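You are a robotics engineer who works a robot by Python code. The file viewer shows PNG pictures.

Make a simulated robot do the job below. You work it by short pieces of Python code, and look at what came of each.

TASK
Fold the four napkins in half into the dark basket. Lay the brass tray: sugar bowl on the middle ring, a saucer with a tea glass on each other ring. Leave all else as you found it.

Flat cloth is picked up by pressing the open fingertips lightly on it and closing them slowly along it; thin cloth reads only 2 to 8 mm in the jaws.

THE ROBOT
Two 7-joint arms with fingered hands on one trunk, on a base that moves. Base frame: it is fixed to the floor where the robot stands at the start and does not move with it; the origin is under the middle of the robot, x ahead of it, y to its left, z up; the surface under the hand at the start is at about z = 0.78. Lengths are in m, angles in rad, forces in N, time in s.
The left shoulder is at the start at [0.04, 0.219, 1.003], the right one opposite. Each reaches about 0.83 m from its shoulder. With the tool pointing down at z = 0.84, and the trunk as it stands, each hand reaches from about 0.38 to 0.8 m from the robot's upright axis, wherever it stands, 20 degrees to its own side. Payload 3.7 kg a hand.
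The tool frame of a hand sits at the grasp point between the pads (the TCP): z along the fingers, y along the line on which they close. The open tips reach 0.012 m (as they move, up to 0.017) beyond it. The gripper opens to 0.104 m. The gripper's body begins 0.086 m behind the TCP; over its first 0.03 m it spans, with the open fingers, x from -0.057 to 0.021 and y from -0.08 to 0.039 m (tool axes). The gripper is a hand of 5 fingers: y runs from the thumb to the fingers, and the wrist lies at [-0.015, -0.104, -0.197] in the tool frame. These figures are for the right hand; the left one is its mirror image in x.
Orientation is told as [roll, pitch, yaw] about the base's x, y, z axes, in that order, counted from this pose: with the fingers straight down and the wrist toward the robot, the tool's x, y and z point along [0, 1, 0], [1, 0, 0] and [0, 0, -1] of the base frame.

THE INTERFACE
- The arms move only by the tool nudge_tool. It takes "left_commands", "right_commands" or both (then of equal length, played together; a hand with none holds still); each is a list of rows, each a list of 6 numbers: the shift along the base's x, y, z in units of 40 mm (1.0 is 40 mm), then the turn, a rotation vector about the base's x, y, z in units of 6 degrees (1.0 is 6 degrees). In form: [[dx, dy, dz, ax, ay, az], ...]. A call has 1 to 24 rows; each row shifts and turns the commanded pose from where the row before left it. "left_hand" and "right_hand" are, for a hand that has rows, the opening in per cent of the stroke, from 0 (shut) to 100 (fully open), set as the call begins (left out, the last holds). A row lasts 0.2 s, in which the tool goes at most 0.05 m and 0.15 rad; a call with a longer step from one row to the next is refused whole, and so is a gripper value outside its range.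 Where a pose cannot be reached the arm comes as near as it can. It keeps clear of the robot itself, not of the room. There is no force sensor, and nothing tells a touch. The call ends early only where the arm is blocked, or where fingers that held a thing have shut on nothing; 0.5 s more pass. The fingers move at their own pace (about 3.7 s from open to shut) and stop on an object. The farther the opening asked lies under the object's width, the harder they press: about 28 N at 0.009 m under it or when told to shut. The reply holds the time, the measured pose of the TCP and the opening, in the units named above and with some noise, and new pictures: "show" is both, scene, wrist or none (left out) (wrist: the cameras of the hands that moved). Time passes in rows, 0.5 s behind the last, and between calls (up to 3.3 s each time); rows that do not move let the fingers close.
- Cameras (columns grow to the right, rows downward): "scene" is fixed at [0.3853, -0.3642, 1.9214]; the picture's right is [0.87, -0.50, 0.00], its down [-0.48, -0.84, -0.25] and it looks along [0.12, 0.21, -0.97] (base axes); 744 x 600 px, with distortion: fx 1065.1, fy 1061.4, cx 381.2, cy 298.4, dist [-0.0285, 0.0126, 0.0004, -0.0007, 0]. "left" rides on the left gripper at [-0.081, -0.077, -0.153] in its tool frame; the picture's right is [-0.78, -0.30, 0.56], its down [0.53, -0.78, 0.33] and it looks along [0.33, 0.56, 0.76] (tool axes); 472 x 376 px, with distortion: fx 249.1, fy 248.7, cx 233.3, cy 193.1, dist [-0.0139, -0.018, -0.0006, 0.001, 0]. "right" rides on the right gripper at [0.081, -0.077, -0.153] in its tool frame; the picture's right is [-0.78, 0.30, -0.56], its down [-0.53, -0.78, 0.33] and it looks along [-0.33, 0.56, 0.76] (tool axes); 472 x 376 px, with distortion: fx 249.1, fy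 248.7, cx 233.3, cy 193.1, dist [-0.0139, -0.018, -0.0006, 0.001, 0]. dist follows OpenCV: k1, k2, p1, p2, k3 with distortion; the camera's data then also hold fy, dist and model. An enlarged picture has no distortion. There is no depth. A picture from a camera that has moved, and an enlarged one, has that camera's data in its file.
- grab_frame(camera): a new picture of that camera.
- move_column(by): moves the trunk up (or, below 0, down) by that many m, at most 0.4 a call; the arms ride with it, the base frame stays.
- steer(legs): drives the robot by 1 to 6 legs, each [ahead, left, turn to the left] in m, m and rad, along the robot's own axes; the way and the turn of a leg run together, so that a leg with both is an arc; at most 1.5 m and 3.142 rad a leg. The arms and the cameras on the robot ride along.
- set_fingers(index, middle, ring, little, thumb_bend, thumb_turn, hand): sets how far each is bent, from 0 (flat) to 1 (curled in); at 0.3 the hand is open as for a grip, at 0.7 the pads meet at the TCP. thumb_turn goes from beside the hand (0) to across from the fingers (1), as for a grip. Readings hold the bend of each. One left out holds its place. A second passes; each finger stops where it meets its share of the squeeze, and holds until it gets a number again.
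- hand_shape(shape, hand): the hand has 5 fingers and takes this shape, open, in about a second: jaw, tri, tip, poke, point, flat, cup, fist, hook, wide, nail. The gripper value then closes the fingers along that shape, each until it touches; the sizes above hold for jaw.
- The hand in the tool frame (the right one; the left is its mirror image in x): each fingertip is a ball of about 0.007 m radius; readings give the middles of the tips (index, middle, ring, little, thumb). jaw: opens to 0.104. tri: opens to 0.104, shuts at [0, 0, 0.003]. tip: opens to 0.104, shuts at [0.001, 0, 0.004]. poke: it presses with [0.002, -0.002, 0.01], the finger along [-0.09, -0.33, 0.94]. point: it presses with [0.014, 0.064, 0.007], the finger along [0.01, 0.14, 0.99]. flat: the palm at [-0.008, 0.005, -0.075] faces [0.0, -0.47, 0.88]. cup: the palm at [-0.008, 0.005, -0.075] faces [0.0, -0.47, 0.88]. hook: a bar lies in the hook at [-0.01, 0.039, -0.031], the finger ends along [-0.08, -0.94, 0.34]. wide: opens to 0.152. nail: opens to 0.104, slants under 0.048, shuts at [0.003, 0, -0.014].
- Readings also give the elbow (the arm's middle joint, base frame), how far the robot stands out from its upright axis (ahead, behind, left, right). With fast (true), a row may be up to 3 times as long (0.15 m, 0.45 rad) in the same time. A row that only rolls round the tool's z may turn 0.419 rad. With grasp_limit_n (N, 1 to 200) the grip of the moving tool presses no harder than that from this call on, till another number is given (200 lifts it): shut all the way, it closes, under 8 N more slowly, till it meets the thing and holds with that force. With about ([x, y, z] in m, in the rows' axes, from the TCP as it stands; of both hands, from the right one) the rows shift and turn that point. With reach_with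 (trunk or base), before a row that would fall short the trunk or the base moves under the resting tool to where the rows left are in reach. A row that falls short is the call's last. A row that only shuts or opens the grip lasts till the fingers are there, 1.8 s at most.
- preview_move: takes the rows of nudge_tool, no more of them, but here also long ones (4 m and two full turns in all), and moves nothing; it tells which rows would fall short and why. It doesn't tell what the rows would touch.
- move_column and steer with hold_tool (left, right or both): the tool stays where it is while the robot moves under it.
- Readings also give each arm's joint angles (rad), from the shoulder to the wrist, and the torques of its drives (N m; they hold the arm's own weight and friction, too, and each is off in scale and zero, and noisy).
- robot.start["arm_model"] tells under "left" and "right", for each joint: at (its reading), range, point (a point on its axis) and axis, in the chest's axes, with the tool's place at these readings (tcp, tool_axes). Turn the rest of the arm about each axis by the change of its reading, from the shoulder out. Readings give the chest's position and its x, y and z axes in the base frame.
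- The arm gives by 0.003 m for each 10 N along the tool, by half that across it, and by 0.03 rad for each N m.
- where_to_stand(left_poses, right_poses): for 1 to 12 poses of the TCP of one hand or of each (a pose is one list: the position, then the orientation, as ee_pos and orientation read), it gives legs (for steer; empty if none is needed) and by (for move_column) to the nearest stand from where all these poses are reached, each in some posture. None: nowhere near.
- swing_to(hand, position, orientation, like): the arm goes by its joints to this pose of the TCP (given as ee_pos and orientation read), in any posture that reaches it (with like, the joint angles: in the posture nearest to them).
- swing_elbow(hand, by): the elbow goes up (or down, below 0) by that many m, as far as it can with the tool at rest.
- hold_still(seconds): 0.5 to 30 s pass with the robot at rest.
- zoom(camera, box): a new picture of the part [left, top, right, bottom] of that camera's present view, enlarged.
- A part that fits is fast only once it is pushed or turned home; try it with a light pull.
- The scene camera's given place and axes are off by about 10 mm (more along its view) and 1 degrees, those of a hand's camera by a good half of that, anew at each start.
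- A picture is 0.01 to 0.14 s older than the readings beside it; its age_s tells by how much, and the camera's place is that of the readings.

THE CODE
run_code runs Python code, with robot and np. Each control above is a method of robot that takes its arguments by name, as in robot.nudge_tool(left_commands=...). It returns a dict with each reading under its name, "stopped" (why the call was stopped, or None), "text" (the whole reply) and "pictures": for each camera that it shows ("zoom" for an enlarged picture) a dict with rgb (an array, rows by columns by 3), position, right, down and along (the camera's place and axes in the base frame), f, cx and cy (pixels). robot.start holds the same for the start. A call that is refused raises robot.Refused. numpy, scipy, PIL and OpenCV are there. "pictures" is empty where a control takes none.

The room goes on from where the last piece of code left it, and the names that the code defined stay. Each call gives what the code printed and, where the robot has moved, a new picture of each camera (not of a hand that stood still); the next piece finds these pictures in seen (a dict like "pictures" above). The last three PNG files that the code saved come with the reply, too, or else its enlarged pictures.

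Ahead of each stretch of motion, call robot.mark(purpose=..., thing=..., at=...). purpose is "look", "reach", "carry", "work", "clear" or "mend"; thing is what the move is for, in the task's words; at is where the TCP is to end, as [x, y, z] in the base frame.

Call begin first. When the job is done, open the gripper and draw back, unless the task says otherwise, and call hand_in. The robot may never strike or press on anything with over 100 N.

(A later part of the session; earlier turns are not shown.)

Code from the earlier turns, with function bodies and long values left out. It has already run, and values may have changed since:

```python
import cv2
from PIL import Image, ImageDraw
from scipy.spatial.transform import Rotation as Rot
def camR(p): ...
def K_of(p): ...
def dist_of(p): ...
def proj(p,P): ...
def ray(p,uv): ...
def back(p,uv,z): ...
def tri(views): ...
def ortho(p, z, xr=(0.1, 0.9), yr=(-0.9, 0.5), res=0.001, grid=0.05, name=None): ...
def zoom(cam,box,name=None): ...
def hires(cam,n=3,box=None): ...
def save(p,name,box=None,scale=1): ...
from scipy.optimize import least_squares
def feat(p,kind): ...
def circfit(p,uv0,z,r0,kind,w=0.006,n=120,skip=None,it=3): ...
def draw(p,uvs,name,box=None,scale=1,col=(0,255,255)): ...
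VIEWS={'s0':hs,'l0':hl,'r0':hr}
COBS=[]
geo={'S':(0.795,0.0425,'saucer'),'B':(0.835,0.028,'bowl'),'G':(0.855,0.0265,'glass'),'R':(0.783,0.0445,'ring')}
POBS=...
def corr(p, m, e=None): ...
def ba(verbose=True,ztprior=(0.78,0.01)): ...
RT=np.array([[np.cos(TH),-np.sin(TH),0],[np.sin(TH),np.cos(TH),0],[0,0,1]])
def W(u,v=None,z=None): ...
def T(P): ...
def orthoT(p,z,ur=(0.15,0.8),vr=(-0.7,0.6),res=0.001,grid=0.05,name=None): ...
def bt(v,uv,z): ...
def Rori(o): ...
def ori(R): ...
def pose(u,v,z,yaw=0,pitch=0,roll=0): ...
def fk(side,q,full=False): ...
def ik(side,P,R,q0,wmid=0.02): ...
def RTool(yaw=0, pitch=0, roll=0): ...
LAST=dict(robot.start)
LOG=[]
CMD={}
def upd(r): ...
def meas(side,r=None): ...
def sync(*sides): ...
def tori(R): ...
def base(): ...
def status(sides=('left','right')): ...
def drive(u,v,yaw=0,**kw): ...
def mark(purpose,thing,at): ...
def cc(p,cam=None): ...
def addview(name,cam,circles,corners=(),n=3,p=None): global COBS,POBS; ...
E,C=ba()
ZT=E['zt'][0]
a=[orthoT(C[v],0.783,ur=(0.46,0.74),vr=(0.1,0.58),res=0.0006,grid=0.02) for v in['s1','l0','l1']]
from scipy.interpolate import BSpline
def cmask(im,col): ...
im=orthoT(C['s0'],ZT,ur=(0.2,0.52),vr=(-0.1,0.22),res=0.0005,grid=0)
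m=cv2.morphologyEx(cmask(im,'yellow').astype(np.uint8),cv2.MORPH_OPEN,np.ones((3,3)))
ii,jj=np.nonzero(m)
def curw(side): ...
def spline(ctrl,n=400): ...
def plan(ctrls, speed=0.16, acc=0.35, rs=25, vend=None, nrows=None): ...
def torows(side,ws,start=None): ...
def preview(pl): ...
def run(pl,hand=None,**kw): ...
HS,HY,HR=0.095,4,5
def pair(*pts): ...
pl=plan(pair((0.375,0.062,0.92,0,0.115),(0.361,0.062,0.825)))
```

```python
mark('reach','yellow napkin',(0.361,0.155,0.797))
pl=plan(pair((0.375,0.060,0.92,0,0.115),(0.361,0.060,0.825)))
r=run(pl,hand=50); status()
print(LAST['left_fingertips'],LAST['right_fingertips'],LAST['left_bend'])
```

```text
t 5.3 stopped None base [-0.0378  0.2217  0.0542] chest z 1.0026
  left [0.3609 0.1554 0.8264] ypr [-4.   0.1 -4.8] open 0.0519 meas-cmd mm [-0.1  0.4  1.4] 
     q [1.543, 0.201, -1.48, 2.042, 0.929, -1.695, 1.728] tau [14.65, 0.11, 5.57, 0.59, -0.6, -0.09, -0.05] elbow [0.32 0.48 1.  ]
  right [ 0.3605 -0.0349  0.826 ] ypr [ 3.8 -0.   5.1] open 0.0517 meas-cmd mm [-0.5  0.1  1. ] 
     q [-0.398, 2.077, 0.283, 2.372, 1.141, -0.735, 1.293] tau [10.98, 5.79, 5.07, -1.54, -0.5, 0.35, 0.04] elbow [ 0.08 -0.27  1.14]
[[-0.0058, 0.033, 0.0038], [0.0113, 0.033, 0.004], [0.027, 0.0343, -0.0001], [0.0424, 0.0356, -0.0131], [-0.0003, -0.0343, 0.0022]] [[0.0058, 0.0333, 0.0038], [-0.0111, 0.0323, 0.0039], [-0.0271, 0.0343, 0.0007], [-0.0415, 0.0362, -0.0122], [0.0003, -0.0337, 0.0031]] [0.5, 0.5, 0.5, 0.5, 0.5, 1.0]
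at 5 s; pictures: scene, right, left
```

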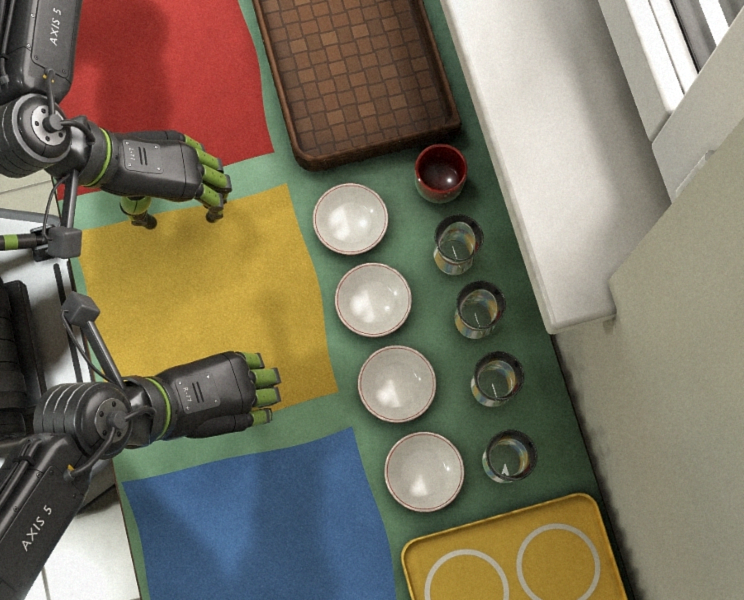

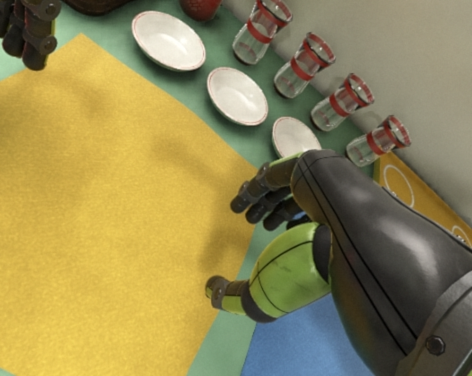

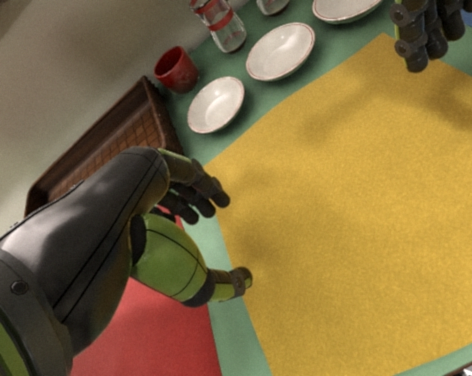

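```python
addview('l2','left',['S1','S2','B'],['yelFR'])
addview('r2','right',['S1','S2','G2','G3','G4'],['yelFL'])
E,C=ba(); ZT=E['zt'][0]
s2=hires('scene',3,[0,120,400,500]); save(s2,'s2')
```

```text
l2 S1 shift mm [0.6 0.4] r 0.0424 112
l2 S2 shift mm [ 1.8 -0.4] r 0.0424 118
l2 B shift mm [4.  0.9] r 0.0255 108
l2 yelFR [1156.   133.4] [1156.3  129.3]
r2 S1 shift mm [-2.7  1.6] r 0.0418 120
r2 S2 shift mm [-2.9  1.7] r 0.0416 120
r2 G2 shift mm [-9.4  2.8] r 0.0252 59
r2 G3 shift mm [-4.   2.3] r 0.0244 64
r2 G4 shift mm [-4.1  3. ] r 0.024 70
r2 yelFL [290.5 129.8] [278.5 128.3]
cost 55.95470632630199 1605
scene [ 0.0012 -0.0028  0.0005 -0.0013  0.0081 -0.0025] +- [0.0049 0.0043 0.0067 0.0032 0.0042 0.005 ]
left [ 0.0027  0.0017 -0.0059 -0.0068  0.0067  0.0112] +- [0.0029 0.0028 0.0035 0.004  0.0038 0.0045]
right [-0.0004 -0.0035  0.0021 -0.0091 -0.0054 -0.0128] +- [0.0029 0.0031 0.0034 0.0036 0.0029 0.0043]
vl0 [-0.0004 -0.0001  0.0002 -0.0001  0.0014 -0.0005] +- [0.0015 0.0015 0.0012 0.0032 0.0035 0.0027]
vr0 [-0.0001  0.0002 -0.0002  0.0007  0.0023  0.0017] +- [0.0014 0.0015 0.0013 0.0025 0.003  0.0025]
vl1 [-0.0007 -0.0002 -0.0003 -0.0011 -0.0001  0.0001] +- [0.0015 0.0015 0.0013 0.0035 0.0035 0.0029]
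vr1 [ 0.0001  0.0009  0.0001 -0.0001  0.0019  0.0005] +- [0.0013 0.0013 0.0013 0.0025 0.0029 0.0025]
vl2 [ 0.0001 -0.0001  0.0003  0.0026  0.0019 -0.0015] +- [0.0016 0.0015 0.0013 0.0032 0.0033 0.0029]
vr2 [ 0.0009 -0.0008 -0.     -0.0014  0.0001 -0.0006] +- [0.0014 0.0015 0.0014 0.0025 0.0028 0.0028]
zrS [0.7945 0.0418] +- [0.0038 0.0003]
zrB [0.821  0.0256] +- [0.0038 0.0002]
zrG [0.8568 0.025 ] +- [0.0037 0.0002]
zrR [0.7815 0.0438] +- [0.004  0.0003]
zt [0.7776] +- [0.0039]
S1 [ 0.5541 -0.0224] +- [0.0031 0.0028]
S2 [ 0.5299 -0.1158] +- [0.0031 0.0028]
S3 [ 0.5058 -0.2093] +- [0.0032 0.003 ]
S4 [ 0.4838 -0.3047] +- [0.0033 0.0033]
B [ 0.6657 -0.0291] +- [0.0034 0.003 ]
G1 [ 0.6337 -0.1154] +- [0.0033 0.0029]
G2 [ 0.6158 -0.1891] +- [0.0034 0.003 ]
G3 [ 0.5937 -0.2626] +- [0.0034 0.0032]
G4 [ 0.5619 -0.3372] +- [0.0035 0.0034]
R1 [ 0.5565 -0.4581] +- [0.0038 0.004 ]
R2 [ 0.4601 -0.4333] +- [0.0036 0.0038]
R4 [ 0.5028 -0.6667] +- [0.0044 0.0052]
R5 [ 0.4065 -0.6419] +- [0.0043 0.005 ]
redFR [0.5202 0.0959] +- [0.0032 0.0029]
yelFL [0.5148 0.0556] +- [0.0031 0.0029]
yelFR [ 0.4482 -0.1835] +- [0.0032 0.0029]
bluFL [ 0.4427 -0.2241] +- [0.0032 0.003 ]
at 5 s; pictures: d_l2.png, d_r2.png, s2.png
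```

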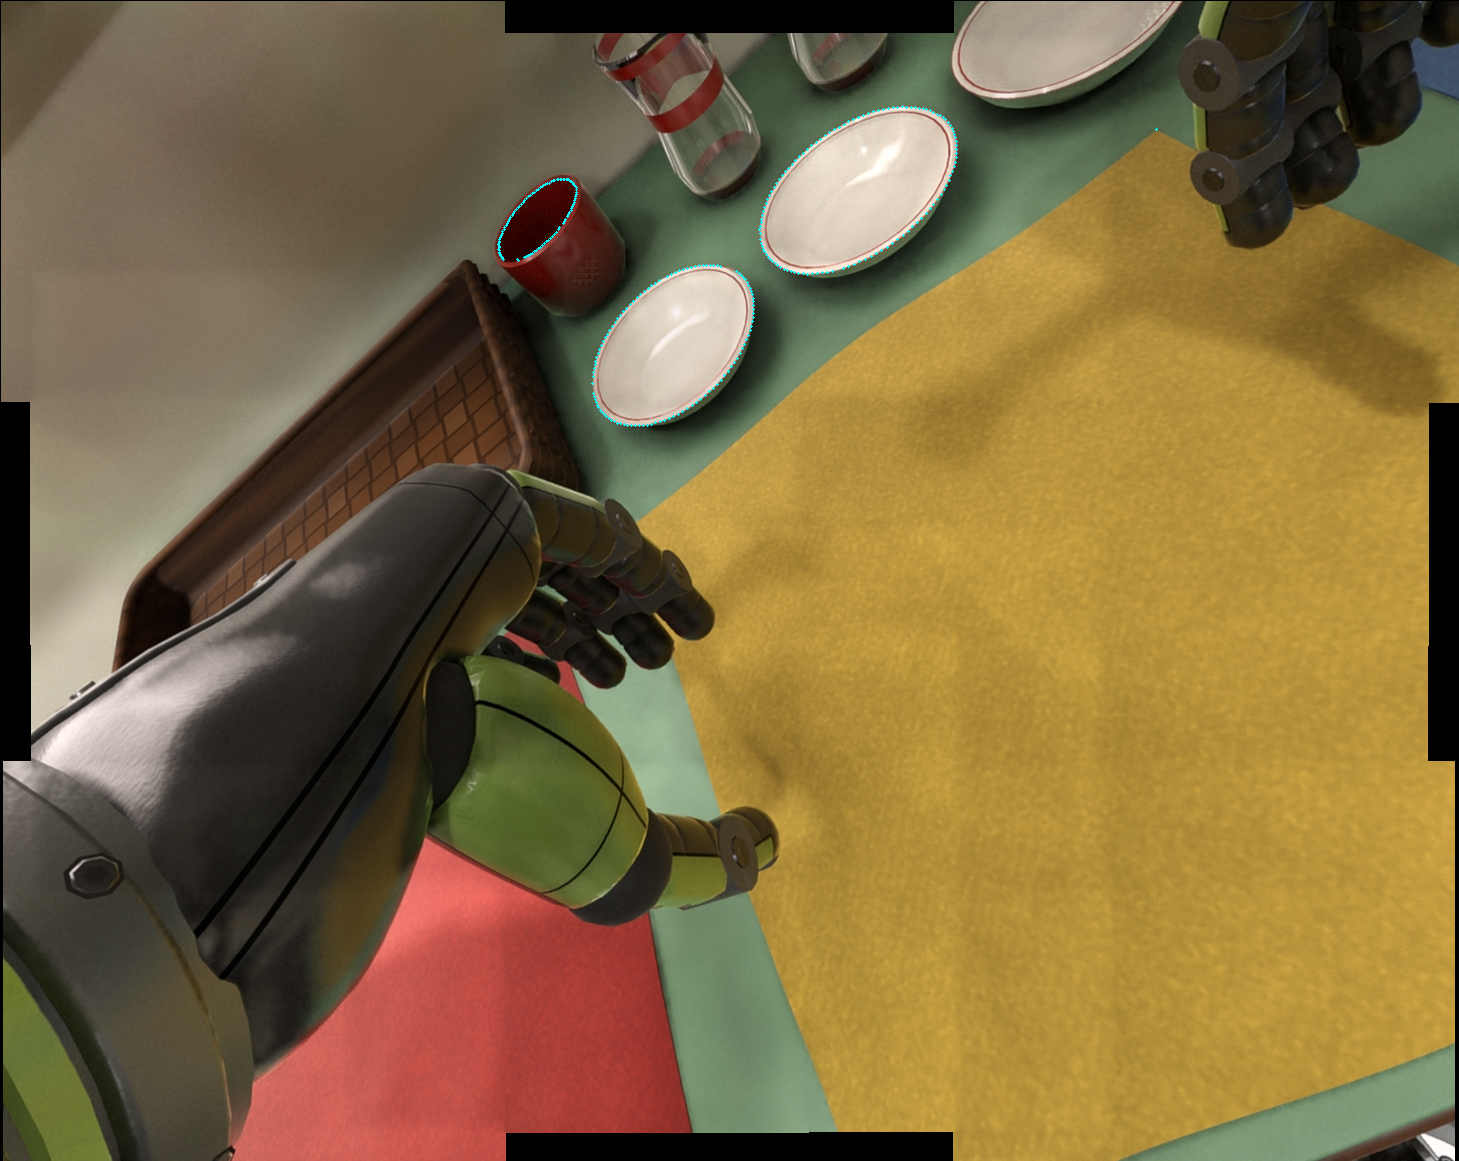

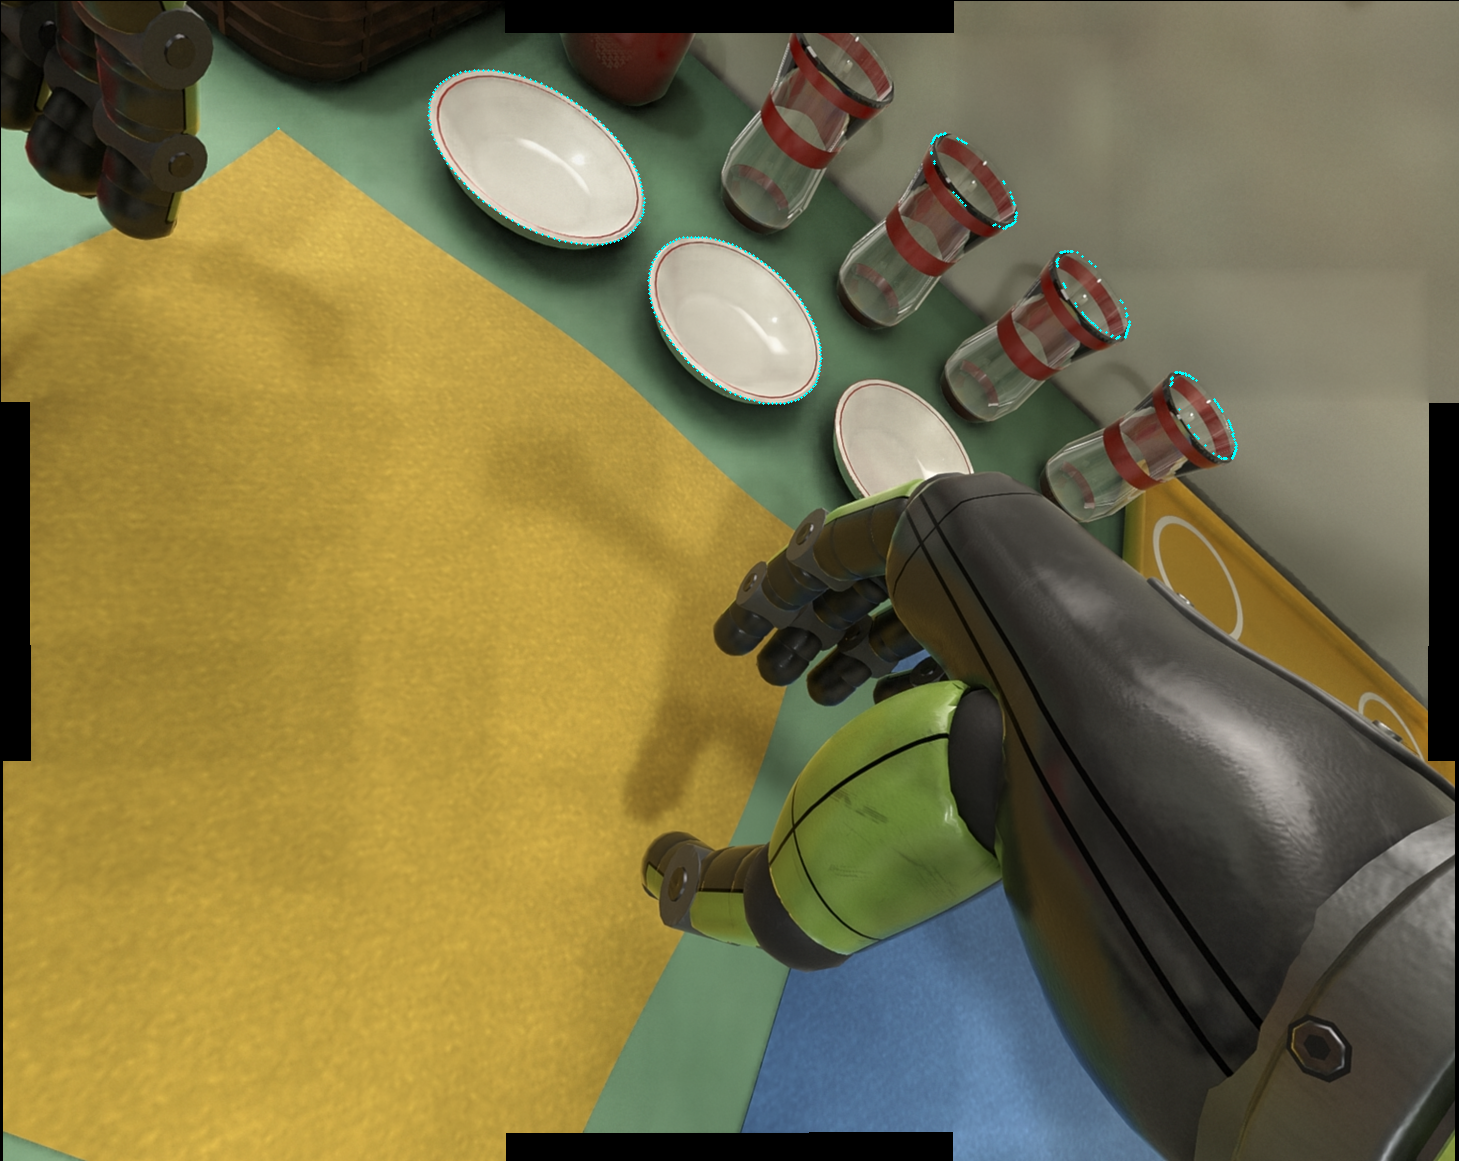

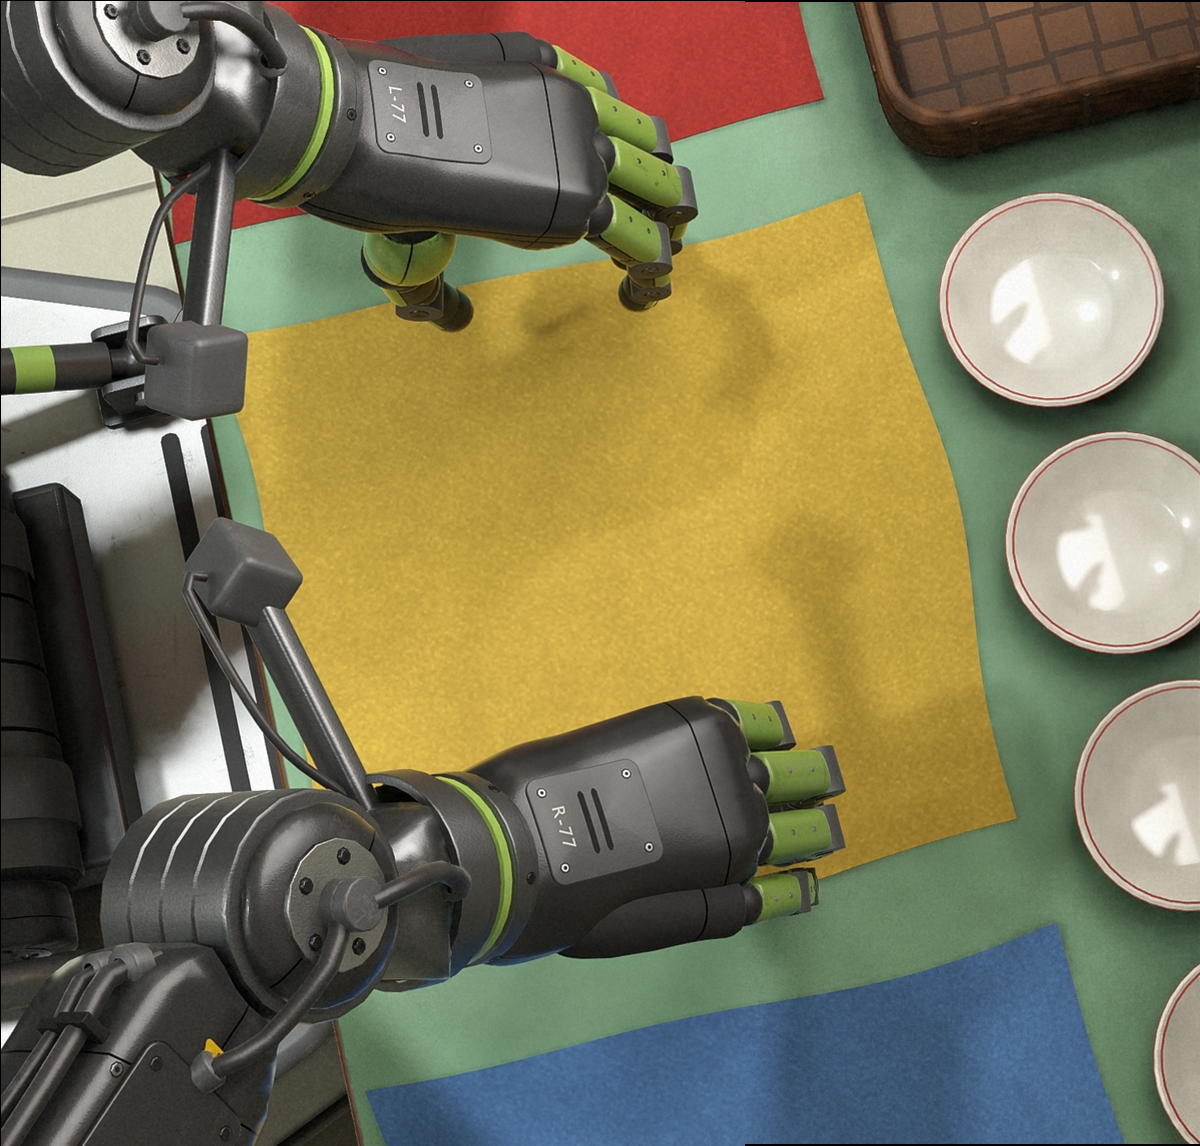

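```python
def tipsW(side,r=None):
    r=r or LAST; P,R=meas(side,r); return P+np.array(r[side+'_fingertips'])@R.T
def crop_overlay(p,pts,rad=0.007,half=70,scale=3):
    out=[]
    for X in pts:
        uv=proj(p,X)[0]; d=(X-p['position'])@camR(p)[2]; rr=rad*p['f']/d
        x0,y0=int(uv[0])-half,int(uv[1])-half
        im=np.array(Image.fromarray(p['rgb']).crop((x0,y0,x0+2*half,y0+2*half)).resize((2*half*scale,2*half*scale),Image.LANCZOS))
        im=(255*(im/255.)**0.7).astype(np.uint8).copy()
        v=X-p['position']; v/=np.linalg.norm(v); a=np.cross(v,[0.3,0.5,0.8]); a/=np.linalg.norm(a); b=np.cross(v,a)
        for t in np.linspace(0,2*np.pi,40):
            q=(proj(p,X+rad*(np.cos(t)*a+np.sin(t)*b))[0]-[x0,y0]+0.5)*scale; cv2.circle(im,(int(q[0]),int(q[1])),1,(0,255,255),-1)
        cv2.putText(im,f'{uv[0]:.0f},{uv[1]:.0f}',(4,14),0,0.5,(255,255,255),1); out.append(im)
    return out
ST2=dict(LAST)
tl,tr=tipsW('left'),tipsW('right'); VIEWS['s2']=s2
a=crop_overlay(C['l2'],[tl[0],tl[4],tr[0]]); b=crop_overlay(C['r2'],[tr[0],tr[4],tl[0]]); c=crop_overlay(cc(s2),[tl[0],tl[4],tl[1]])
Image.fromarray(np.vstack([np.hstack(a),np.hstack(b),np.hstack(c)])).save('tips.png')
```

```text
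at 5 s; pictures: tips.png
```

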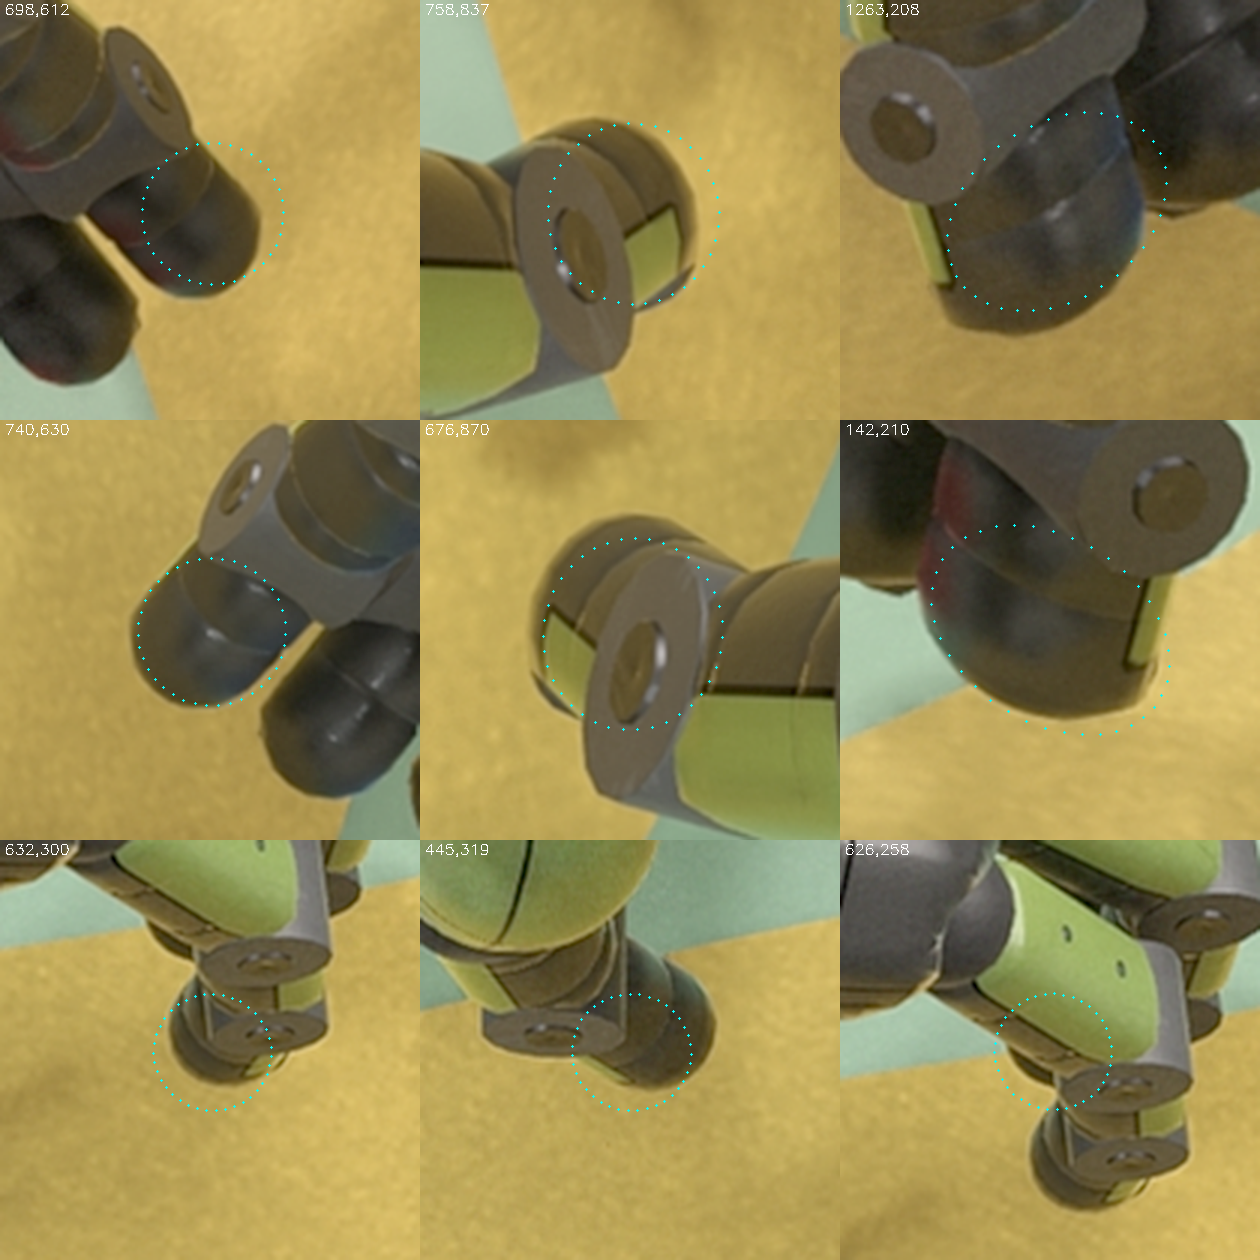

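```python
# (observing view, hand view whose pose error applies, told world point, pixel)
TOBS=[('l2','l2',tl[0],(690.3,615.7)),('l2','l2',tl[4],(749.7,836)),('l2','r2',tr[0],(1255.7,215)),
      ('r2','r2',tr[0],(737.7,630.7)),('r2','r2',tr[4],(672.7,862.7)),('r2','l2',tl[0],(138.7,204.7)),
      ('s2','l2',tl[0],(637.7,291.3)),('s2','l2',tl[4],(453,311.7))]
def handcorr(v,e,X):
    c=VIEWS[v]['position']; return c+e[:3]+Rot.from_rotvec(e[3:]).apply(X-c)
def ba(verbose=True,ztprior=(0.78,0.01)):
    idx={};x0=[]
    def add(n,v): idx[n]=slice(len(x0),len(x0)+len(v)); x0.extend(E[n] if n in E else v)
    for c in['scene','left','right']: add(c,[0]*6)
    for v,p in VIEWS.items():
        if p['cam']!='scene': add('v'+v,[0]*6)
    for k,(z,r,_) in geo.items(): add('zr'+k,[z,r])
    add('zt',[0.78])
    for v,n,uv in COBS:
        if n not in idx: add(n,list(back(VIEWS[v],uv,geo[n[0]][0])[:,:2].mean(0)))
    for v,n,uv in POBS:
        if n not in idx: add(n,list(back(VIEWS[v],uv,0.78)[0,:2]))
    def cams(x): return {v:corr(p,x[idx[p['cam']]],x[idx['v'+v]] if 'v'+v in idx else None) for v,p in VIEWS.items()}
    def f(x):
        C=cams(x);r=[]
        for v,n,uv in COBS:
            z,rad=x[idx['zr'+n[0]]]; P=back(C[v],uv[::3],z)[:,:2]
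            s={'S':0.0003,'R':0.0003,'G':0.002,'B':0.001}[n[0]]
            r.append((np.linalg.norm(P-x[idx[n]],axis=1)-rad)/s*0.5)
        for v,n,uv in POBS: r.append((back(C[v],uv,x[idx['zt']][0])[0,:2]-x[idx[n]])/0.0005)
        for v,hv,X,uv in TOBS:
            X=handcorr(hv,x[idx['v'+hv]],X); r.append(np.cross(X-C[v]['position'],ray(C[v],uv)[0])/0.0006)
        r.append(x[idx['scene']]/np.array([.007,.007,.015,.012,.012,.012]))
        for c in['left','right']: r.append(x[idx[c]]/np.array([.004,.004,.005,.007,.007,.007]))
        for v in VIEWS:
            if 'v'+v in idx: r.append(x[idx['v'+v]]/np.array([.002,.002,.002,.004,.004,.004]))
        r.append((x[idx['zt']]-ztprior[0])/ztprior[1])
        return np.concatenate(r)
    s=least_squares(f,np.array(x0,float),x_scale=0.01,loss='soft_l1',f_scale=2.0)
    cov=np.linalg.pinv(s.jac.T@s.jac); sd=np.sqrt(np.diag(cov))
    out={n:s.x[i] for n,i in idx.items()}
    if verbose:
        print('cost',s.cost,len(s.fun))
        for n,i in idx.items(): print(n,T(s.x[i]) if (len(s.x[i])==2 and not n.startswith('zr')) else s.x[i],'+-',sd[i])
    return out,cams(s.x)
E,C=ba(); ZT=E['zt'][0]
for v,s in[('l2','left'),('r2','right')]:
    P=meas(s)[0]; print(s,'true TCP',T(handcorr(v,E['v'+v],P)),'told',T(P)); print(T(handcorr(v,E['v'+v],tipsW(s))))
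def napc(p,col,vc):
    im=orthoT(p,ZT,ur=(0.2,0.52),vr=(vc-0.16,vc+0.16),res=0.0005,grid=0); m=cv2.morphologyEx(cmask(im,col).astype(np.uint8),cv2.MORPH_OPEN,np.ones((3,3)))
    ii,jj=np.nonzero(m); return 0.52-ii.mean()*0.0005,vc+0.16-jj.mean()*0.0005,np.sqrt(m.sum())*0.0005
print(napc(C['s0'],'yellow',0.06),'corners',bt('s0',[(576,370),(677,787),(221,895),(139,467)],ZT)[:,:2].mean(0))
```

```text
cost 50.50445504151821 1629
scene [ 0.0007 -0.0015  0.0006 -0.0016  0.0073 -0.0022] +- [0.0045 0.0037 0.0042 0.0032 0.004  0.0037]
left [ 0.0044  0.0008 -0.0098 -0.007   0.0084  0.0123] +- [0.0008 0.0008 0.0011 0.0037 0.0035 0.0036]
right [ 0.0015 -0.0036 -0.0005 -0.0088 -0.0054 -0.013 ] +- [0.0006 0.0008 0.0014 0.0031 0.0027 0.0034]
vl0 [-0.0004  0.0012  0.0004  0.001   0.001   0.0006] +- [0.0013 0.0013 0.0011 0.0032 0.0034 0.0027]
vr0 [-0.001  -0.0001 -0.0007  0.0006  0.0031  0.0012] +- [0.0013 0.0013 0.0012 0.0025 0.003  0.0025]
vl1 [-0.      0.0002  0.     -0.0006 -0.0009  0.0007] +- [0.0014 0.0014 0.0012 0.0035 0.0034 0.0029]
vr1 [-0.0005 -0.     -0.0004 -0.0002  0.0027 -0.0001] +- [0.0012 0.0012 0.0012 0.0025 0.0029 0.0025]
vl2 [ 0.0016  0.0003  0.0006  0.0023  0.0005 -0.001 ] +- [0.0012 0.0013 0.0012 0.0032 0.0031 0.0027]
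vr2 [ 0.0003 -0.0017 -0.0001 -0.0017  0.0004 -0.0013] +- [0.0011 0.0012 0.0012 0.0025 0.0028 0.0028]
zrS [0.7982 0.0417] +- [0.0014 0.0002]
zrB [0.8245 0.0255] +- [0.0014 0.0002]
zrG [0.8603 0.0249] +- [0.0014 0.0002]
zrR [0.7852 0.0437] +- [0.0017 0.0002]
zt [0.7812] +- [0.0015]
S1 [0.54  0.115] +- [0.0012 0.0011]
S2 [0.5401 0.0189] +- [0.0011 0.001 ]
S3 [ 0.5402 -0.0773] +- [0.0012 0.0011]
S4 [ 0.5428 -0.1748] +- [0.0013 0.0014]
B [0.6493 0.1364] +- [0.0015 0.0013]
G1 [0.64   0.0453] +- [0.0015 0.0013]
G2 [ 0.6412 -0.0302] +- [0.0015 0.0013]
G3 [ 0.6383 -0.1067] +- [0.0016 0.0014]
G4 [ 0.6263 -0.1866] +- [0.0016 0.0016]
R1 [ 0.6513 -0.3046] +- [0.0019 0.002 ]
R2 [ 0.5522 -0.3047] +- [0.0016 0.0018]
R4 [ 0.6517 -0.5192] +- [0.0024 0.0029]
R5 [ 0.5526 -0.5194] +- [0.0023 0.0028]
redFR [0.4777 0.2208] +- [0.0013 0.0013]
yelFL [0.4825 0.1805] +- [0.0012 0.0012]
yelFR [ 0.4781 -0.0667] +- [0.0011 0.0011]
bluFL [ 0.4831 -0.1073] +- [0.0012 0.0012]
left true TCP [0.3623 0.1563 0.827 ] told [0.3609 0.1554 0.8264]
[[0.3948 0.1479 0.8238]
 [0.3959 0.1649 0.8222]
 [0.3984 0.1808 0.825 ]
 [0.4008 0.1971 0.8367]
 [0.328  0.1583 0.8249]]
right true TCP [ 0.3612 -0.0369  0.826 ] told [ 0.3605 -0.0349  0.826 ]
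[[ 0.3941 -0.0287  0.8228]
 [ 0.3942 -0.0455  0.8212]
 [ 0.3972 -0.0616  0.823 ]
 [ 0.4001 -0.0769  0.8346]
 [ 0.3276 -0.0386  0.823 ]]
(np.float64(0.35883088442428523), np.float64(0.057705163326379205), np.float64(0.24745656184470033)) corners [0.3554 0.0605]
at 5 s; pictures: none, as the robot has not moved
```

```python
pl=plan({'left':[(0.3565,0.153,0.7875,-HY,1,-HR)],'right':[(0.3555,-0.034,0.7875,HY,1,HR)]},speed=0.06,vend=(0.02,0.008))
print(pl['left'][:,2])
r=run(pl); status()
print(LAST['left_fingertips'],LAST['right_fingertips'],LAST['left_bend'])
```

```text
[0.8194 0.8092 0.799  0.7939 0.7905 0.7875]
t 6.9 stopped None base [-0.0378  0.2217  0.0542] chest z 1.0027
  left [0.3562 0.1535 0.7925] ypr [-4.   1.2 -5. ] open 0.0519 meas-cmd mm [-0.3  0.5  5. ] 
     q [1.478, 0.194, -1.552, 2.059, 0.82, -1.674, 1.772] tau [10.91, -1.49, 3.16, 0.52, 0.31, 0.02, 0.01] elbow [0.32 0.48 0.97]
  right [ 0.3549 -0.0338  0.7933] ypr [4.  1.2 4.9] open 0.0519 meas-cmd mm [-0.6  0.2  5.8] 
     q [-0.534, 2.026, 0.3, 2.405, 0.909, -0.752, 1.424] tau [7.03, 4.49, 2.11, 1.05, 0.15, 0.19, -0.01] elbow [ 0.09 -0.28  1.12]
[[-0.0058, 0.033, 0.0038], [0.0113, 0.033, 0.004], [0.027, 0.0343, -0.0001], [0.0424, 0.0356, -0.0131], [0.0, -0.0323, 0.0031]] [[0.0058, 0.0333, 0.0038], [-0.0111, 0.0323, 0.0039], [-0.0271, 0.0343, 0.0007], [-0.0415, 0.0362, -0.0122], [0.0006, -0.0326, 0.0033]] [0.5, 0.5, 0.5, 0.5, 0.5, 1.0]
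at 7 s; pictures: scene, right, left
```

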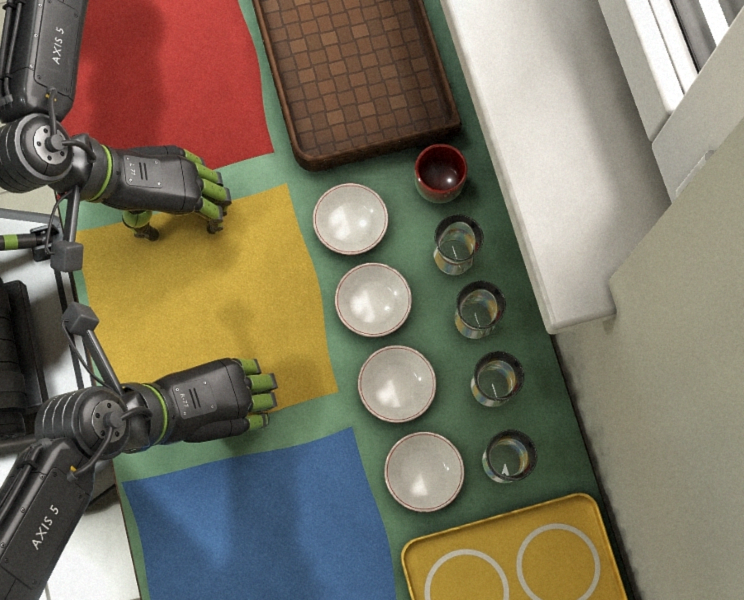

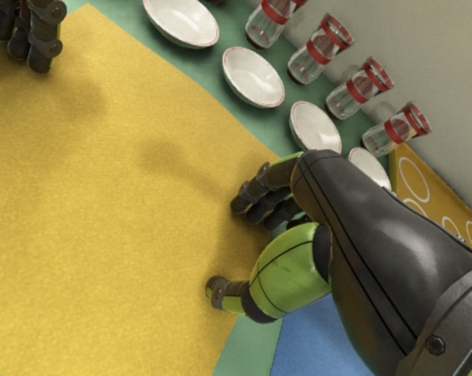

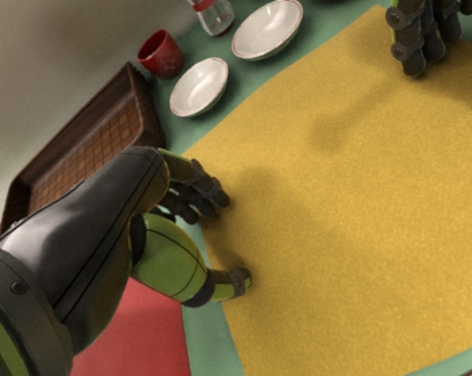

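```python
def hold(n,sides=('left','right')): return {s:np.tile(curw(s),(n,1)) for s in sides}
r=run(hold(8),hand=0); status()
print(LAST['left_fingertips'],LAST['right_fingertips'],LAST['left_bend'])
p=hires('scene',3,[0,120,400,500]); save(p,'s3')
save(hires('left',2),'l3'); save(hires('right',2),'r3')
```

```text
STOPPED time: 10.0
left_ee_pos: [0.384, 0.0579, 0.793]
left_orientation: [-0.082, -0.026, -0.326]
left_opening: 0.0
left_shape: jaw
left_bend: [0.71, 0.67, 0.7, 0.72, 0.7, 1.0]
left_fingertips: [[-0.0062, 0.0015, 0.0031], [0.0112, 0.0115, 0.0036], [0.0262, 0.0066, 0.0006], [0.0435, 0.002, -0.0123], [0.0021, -0.008, 0.004]]
left_joint angles: [1.482, 0.19, -1.552, 2.059, 0.817, -1.677, 1.77]
left_joint torques: [12.92, -0.87, 4.38, 1.01, -0.27, -0.14, 0.07]
left_elbow: [0.426, 0.384, 0.975]
right_ee_pos: [0.3364, -0.1217, 0.7929]
right_orientation: [0.084, -0.028, -0.181]
right_opening: 0.0
right_shape: jaw
right_bend: [0.71, 0.64, 0.69, 0.72, 0.7, 1.0]
right_fingertips: [[0.0059, -0.0013, 0.0023], [-0.0113, 0.0151, 0.0034], [-0.0275, 0.0092, 0.0004], [-0.0424, 0.0021, -0.0117], [-0.004, -0.0064, 0.0023]]
right_joint angles: [-0.538, 2.025, 0.305, 2.407, 0.895, -0.756, 1.429]
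right_joint torques: [8.21, 4.86, 3.46, 0.64, 0.02, 0.26, 0.08]
right_elbow: [0.018, -0.2962, 1.1171]
left joints allow a turn about the tool's z of: [4.363, -1.396]
right joints allow a turn about the tool's z of: [1.92, -6.283]
trunk travel left (down, up): [-0.24, 0.231]
robot x, y, heading: [0.0191, 0.2241, -0.253]
stands out: [0.45, 0.42, 0.32, 0.58]
chest position: [0.0184, 0.2205, 1.0026]
chest axes: [[0.968, -0.2511, -0.0005], [0.2511, 0.968, 0.0014], [0.0001, -0.0015, 1.0]]
stopped in row 1 (left hand): the held thing left the tool; the commanded pose is now the measured one
t 10.0 stopped stopped in row 1 (left hand): the held thing left the tool; the commanded pose is now the measured one base [-0.0378  0.2217  0.0542] chest z 1.0026
  left [0.3571 0.1525 0.793 ] ypr [-4.1  1.5 -4.7] open 0.0 meas-cmd mm [ 0.6 -0.5  5.5] 
     q [1.482, 0.19, -1.552, 2.059, 0.817, -1.677, 1.77] tau [12.92, -0.87, 4.38, 1.01, -0.27, -0.14, 0.07] elbow [0.32 0.48 0.98]
  right [ 0.3562 -0.0333  0.7929] ypr [4.2 1.6 4.8] open 0.0 meas-cmd mm [0.7 0.7 5.4] 
     q [-0.538, 2.025, 0.305, 2.407, 0.895, -0.756, 1.429] tau [8.21, 4.86, 3.46, 0.64, 0.02, 0.26, 0.08] elbow [ 0.09 -0.28  1.12]
[[-0.0062, 0.0015, 0.0031], [0.0112, 0.0115, 0.0036], [0.0262, 0.0066, 0.0006], [0.0435, 0.002, -0.0123], [0.0021, -0.008, 0.004]] [[0.0059, -0.0013, 0.0023], [-0.0113, 0.0151, 0.0034], [-0.0275, 0.0092, 0.0004], [-0.0424, 0.0021, -0.0117], [-0.004, -0.0064, 0.0023]] [0.71, 0.67, 0.7, 0.72, 0.7, 1.0]
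at 10 s; pictures: scene, right, left, s3.png, l3.png, r3.png
```

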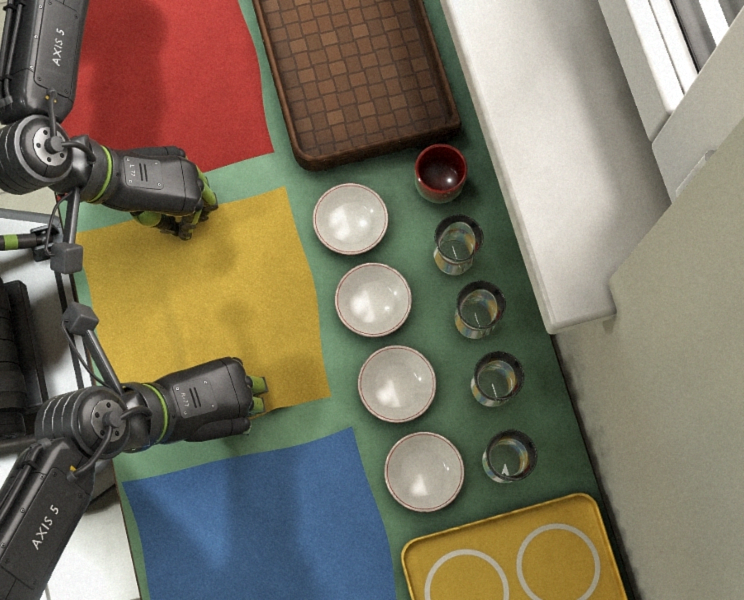

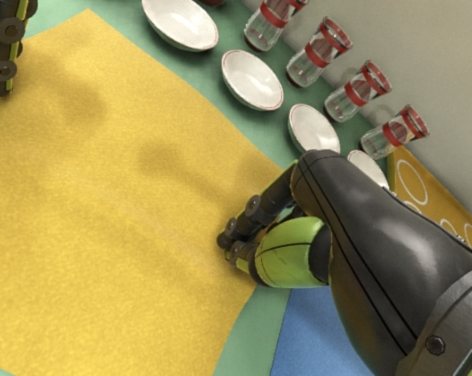

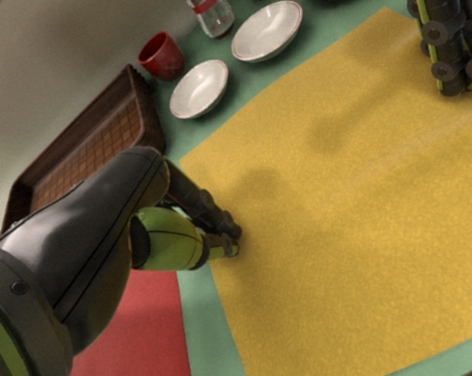

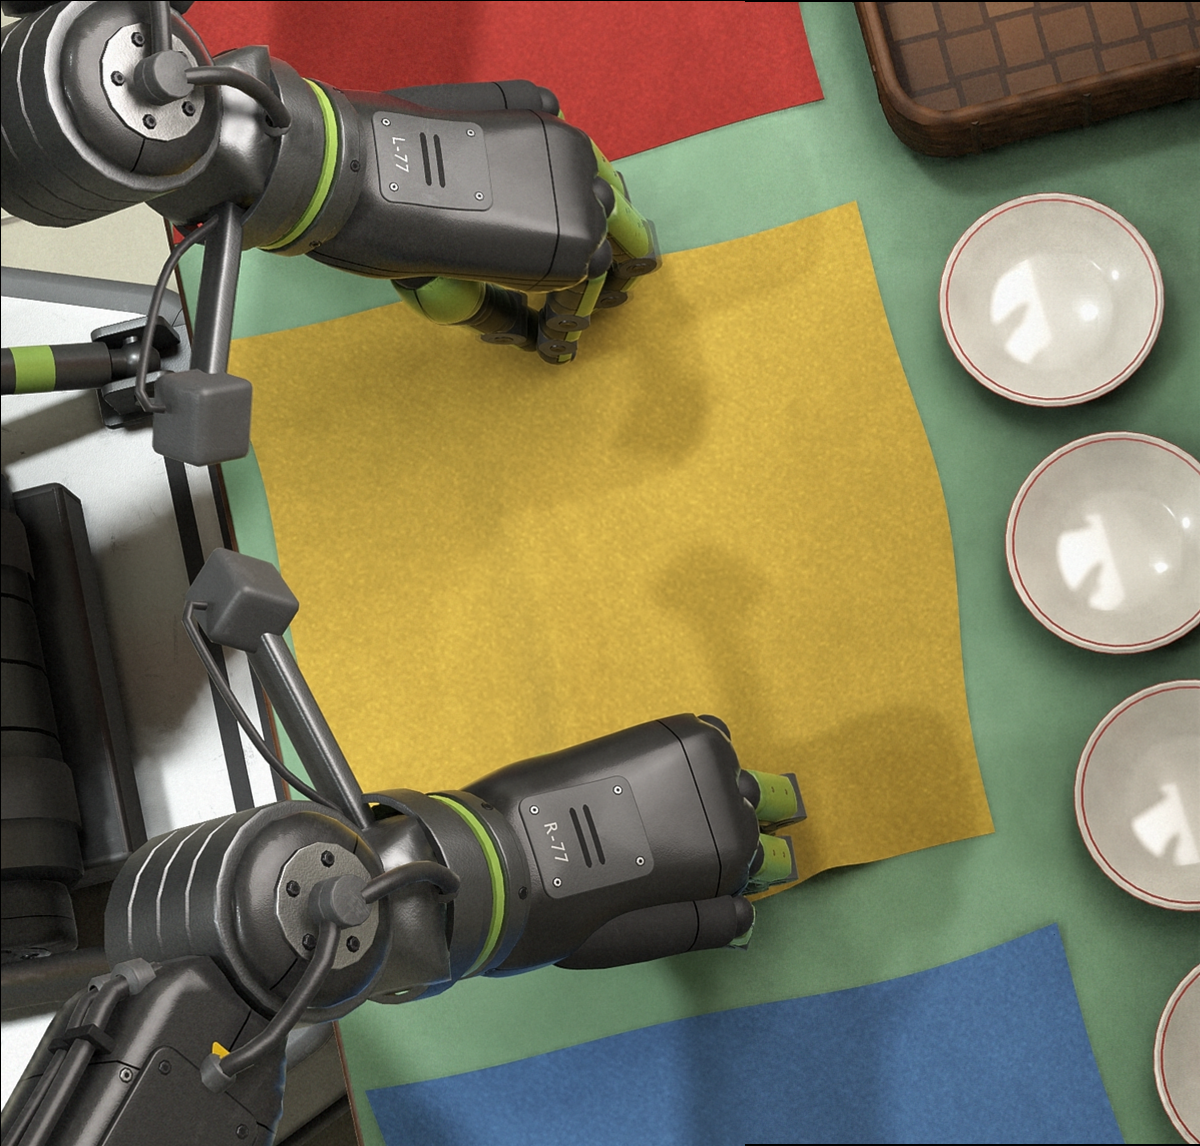

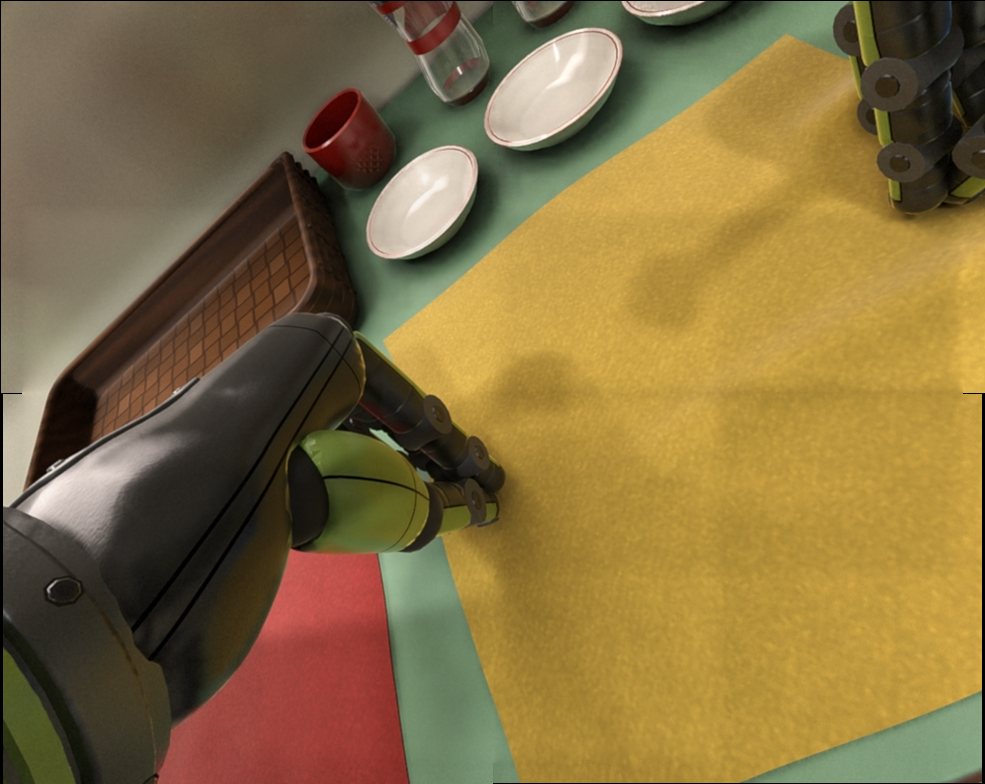

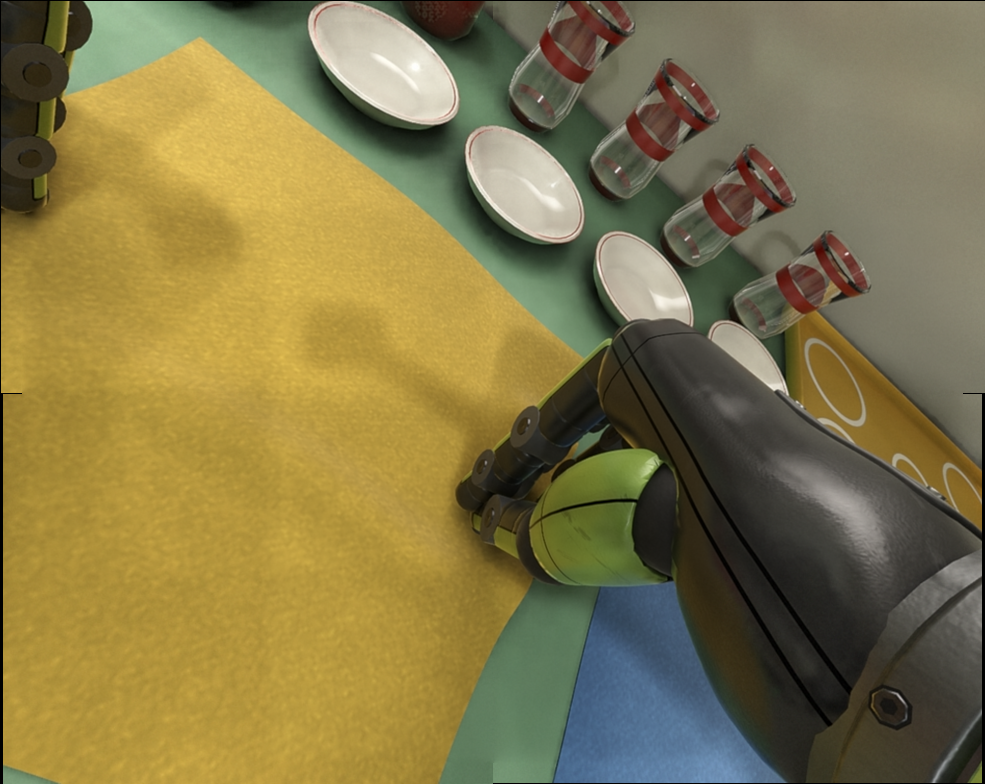

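```python
sync()
s3=p
a=orthoT(C['s0'],ZT,ur=(0.2,0.52),vr=(-0.1,0.22),res=0.0005,grid=0.02); b=orthoT(cc(s3),ZT,ur=(0.2,0.52),vr=(-0.1,0.22),res=0.0005,grid=0.02)
Image.fromarray(np.hstack([a,b])).save('cmp.png')
zoom('right',[170,190,330,320],'z1'); zoom('left',[370,10,472,130],'z2')
```

```text
at 10 s; pictures: cmp.png, z1.png, z2.png
```

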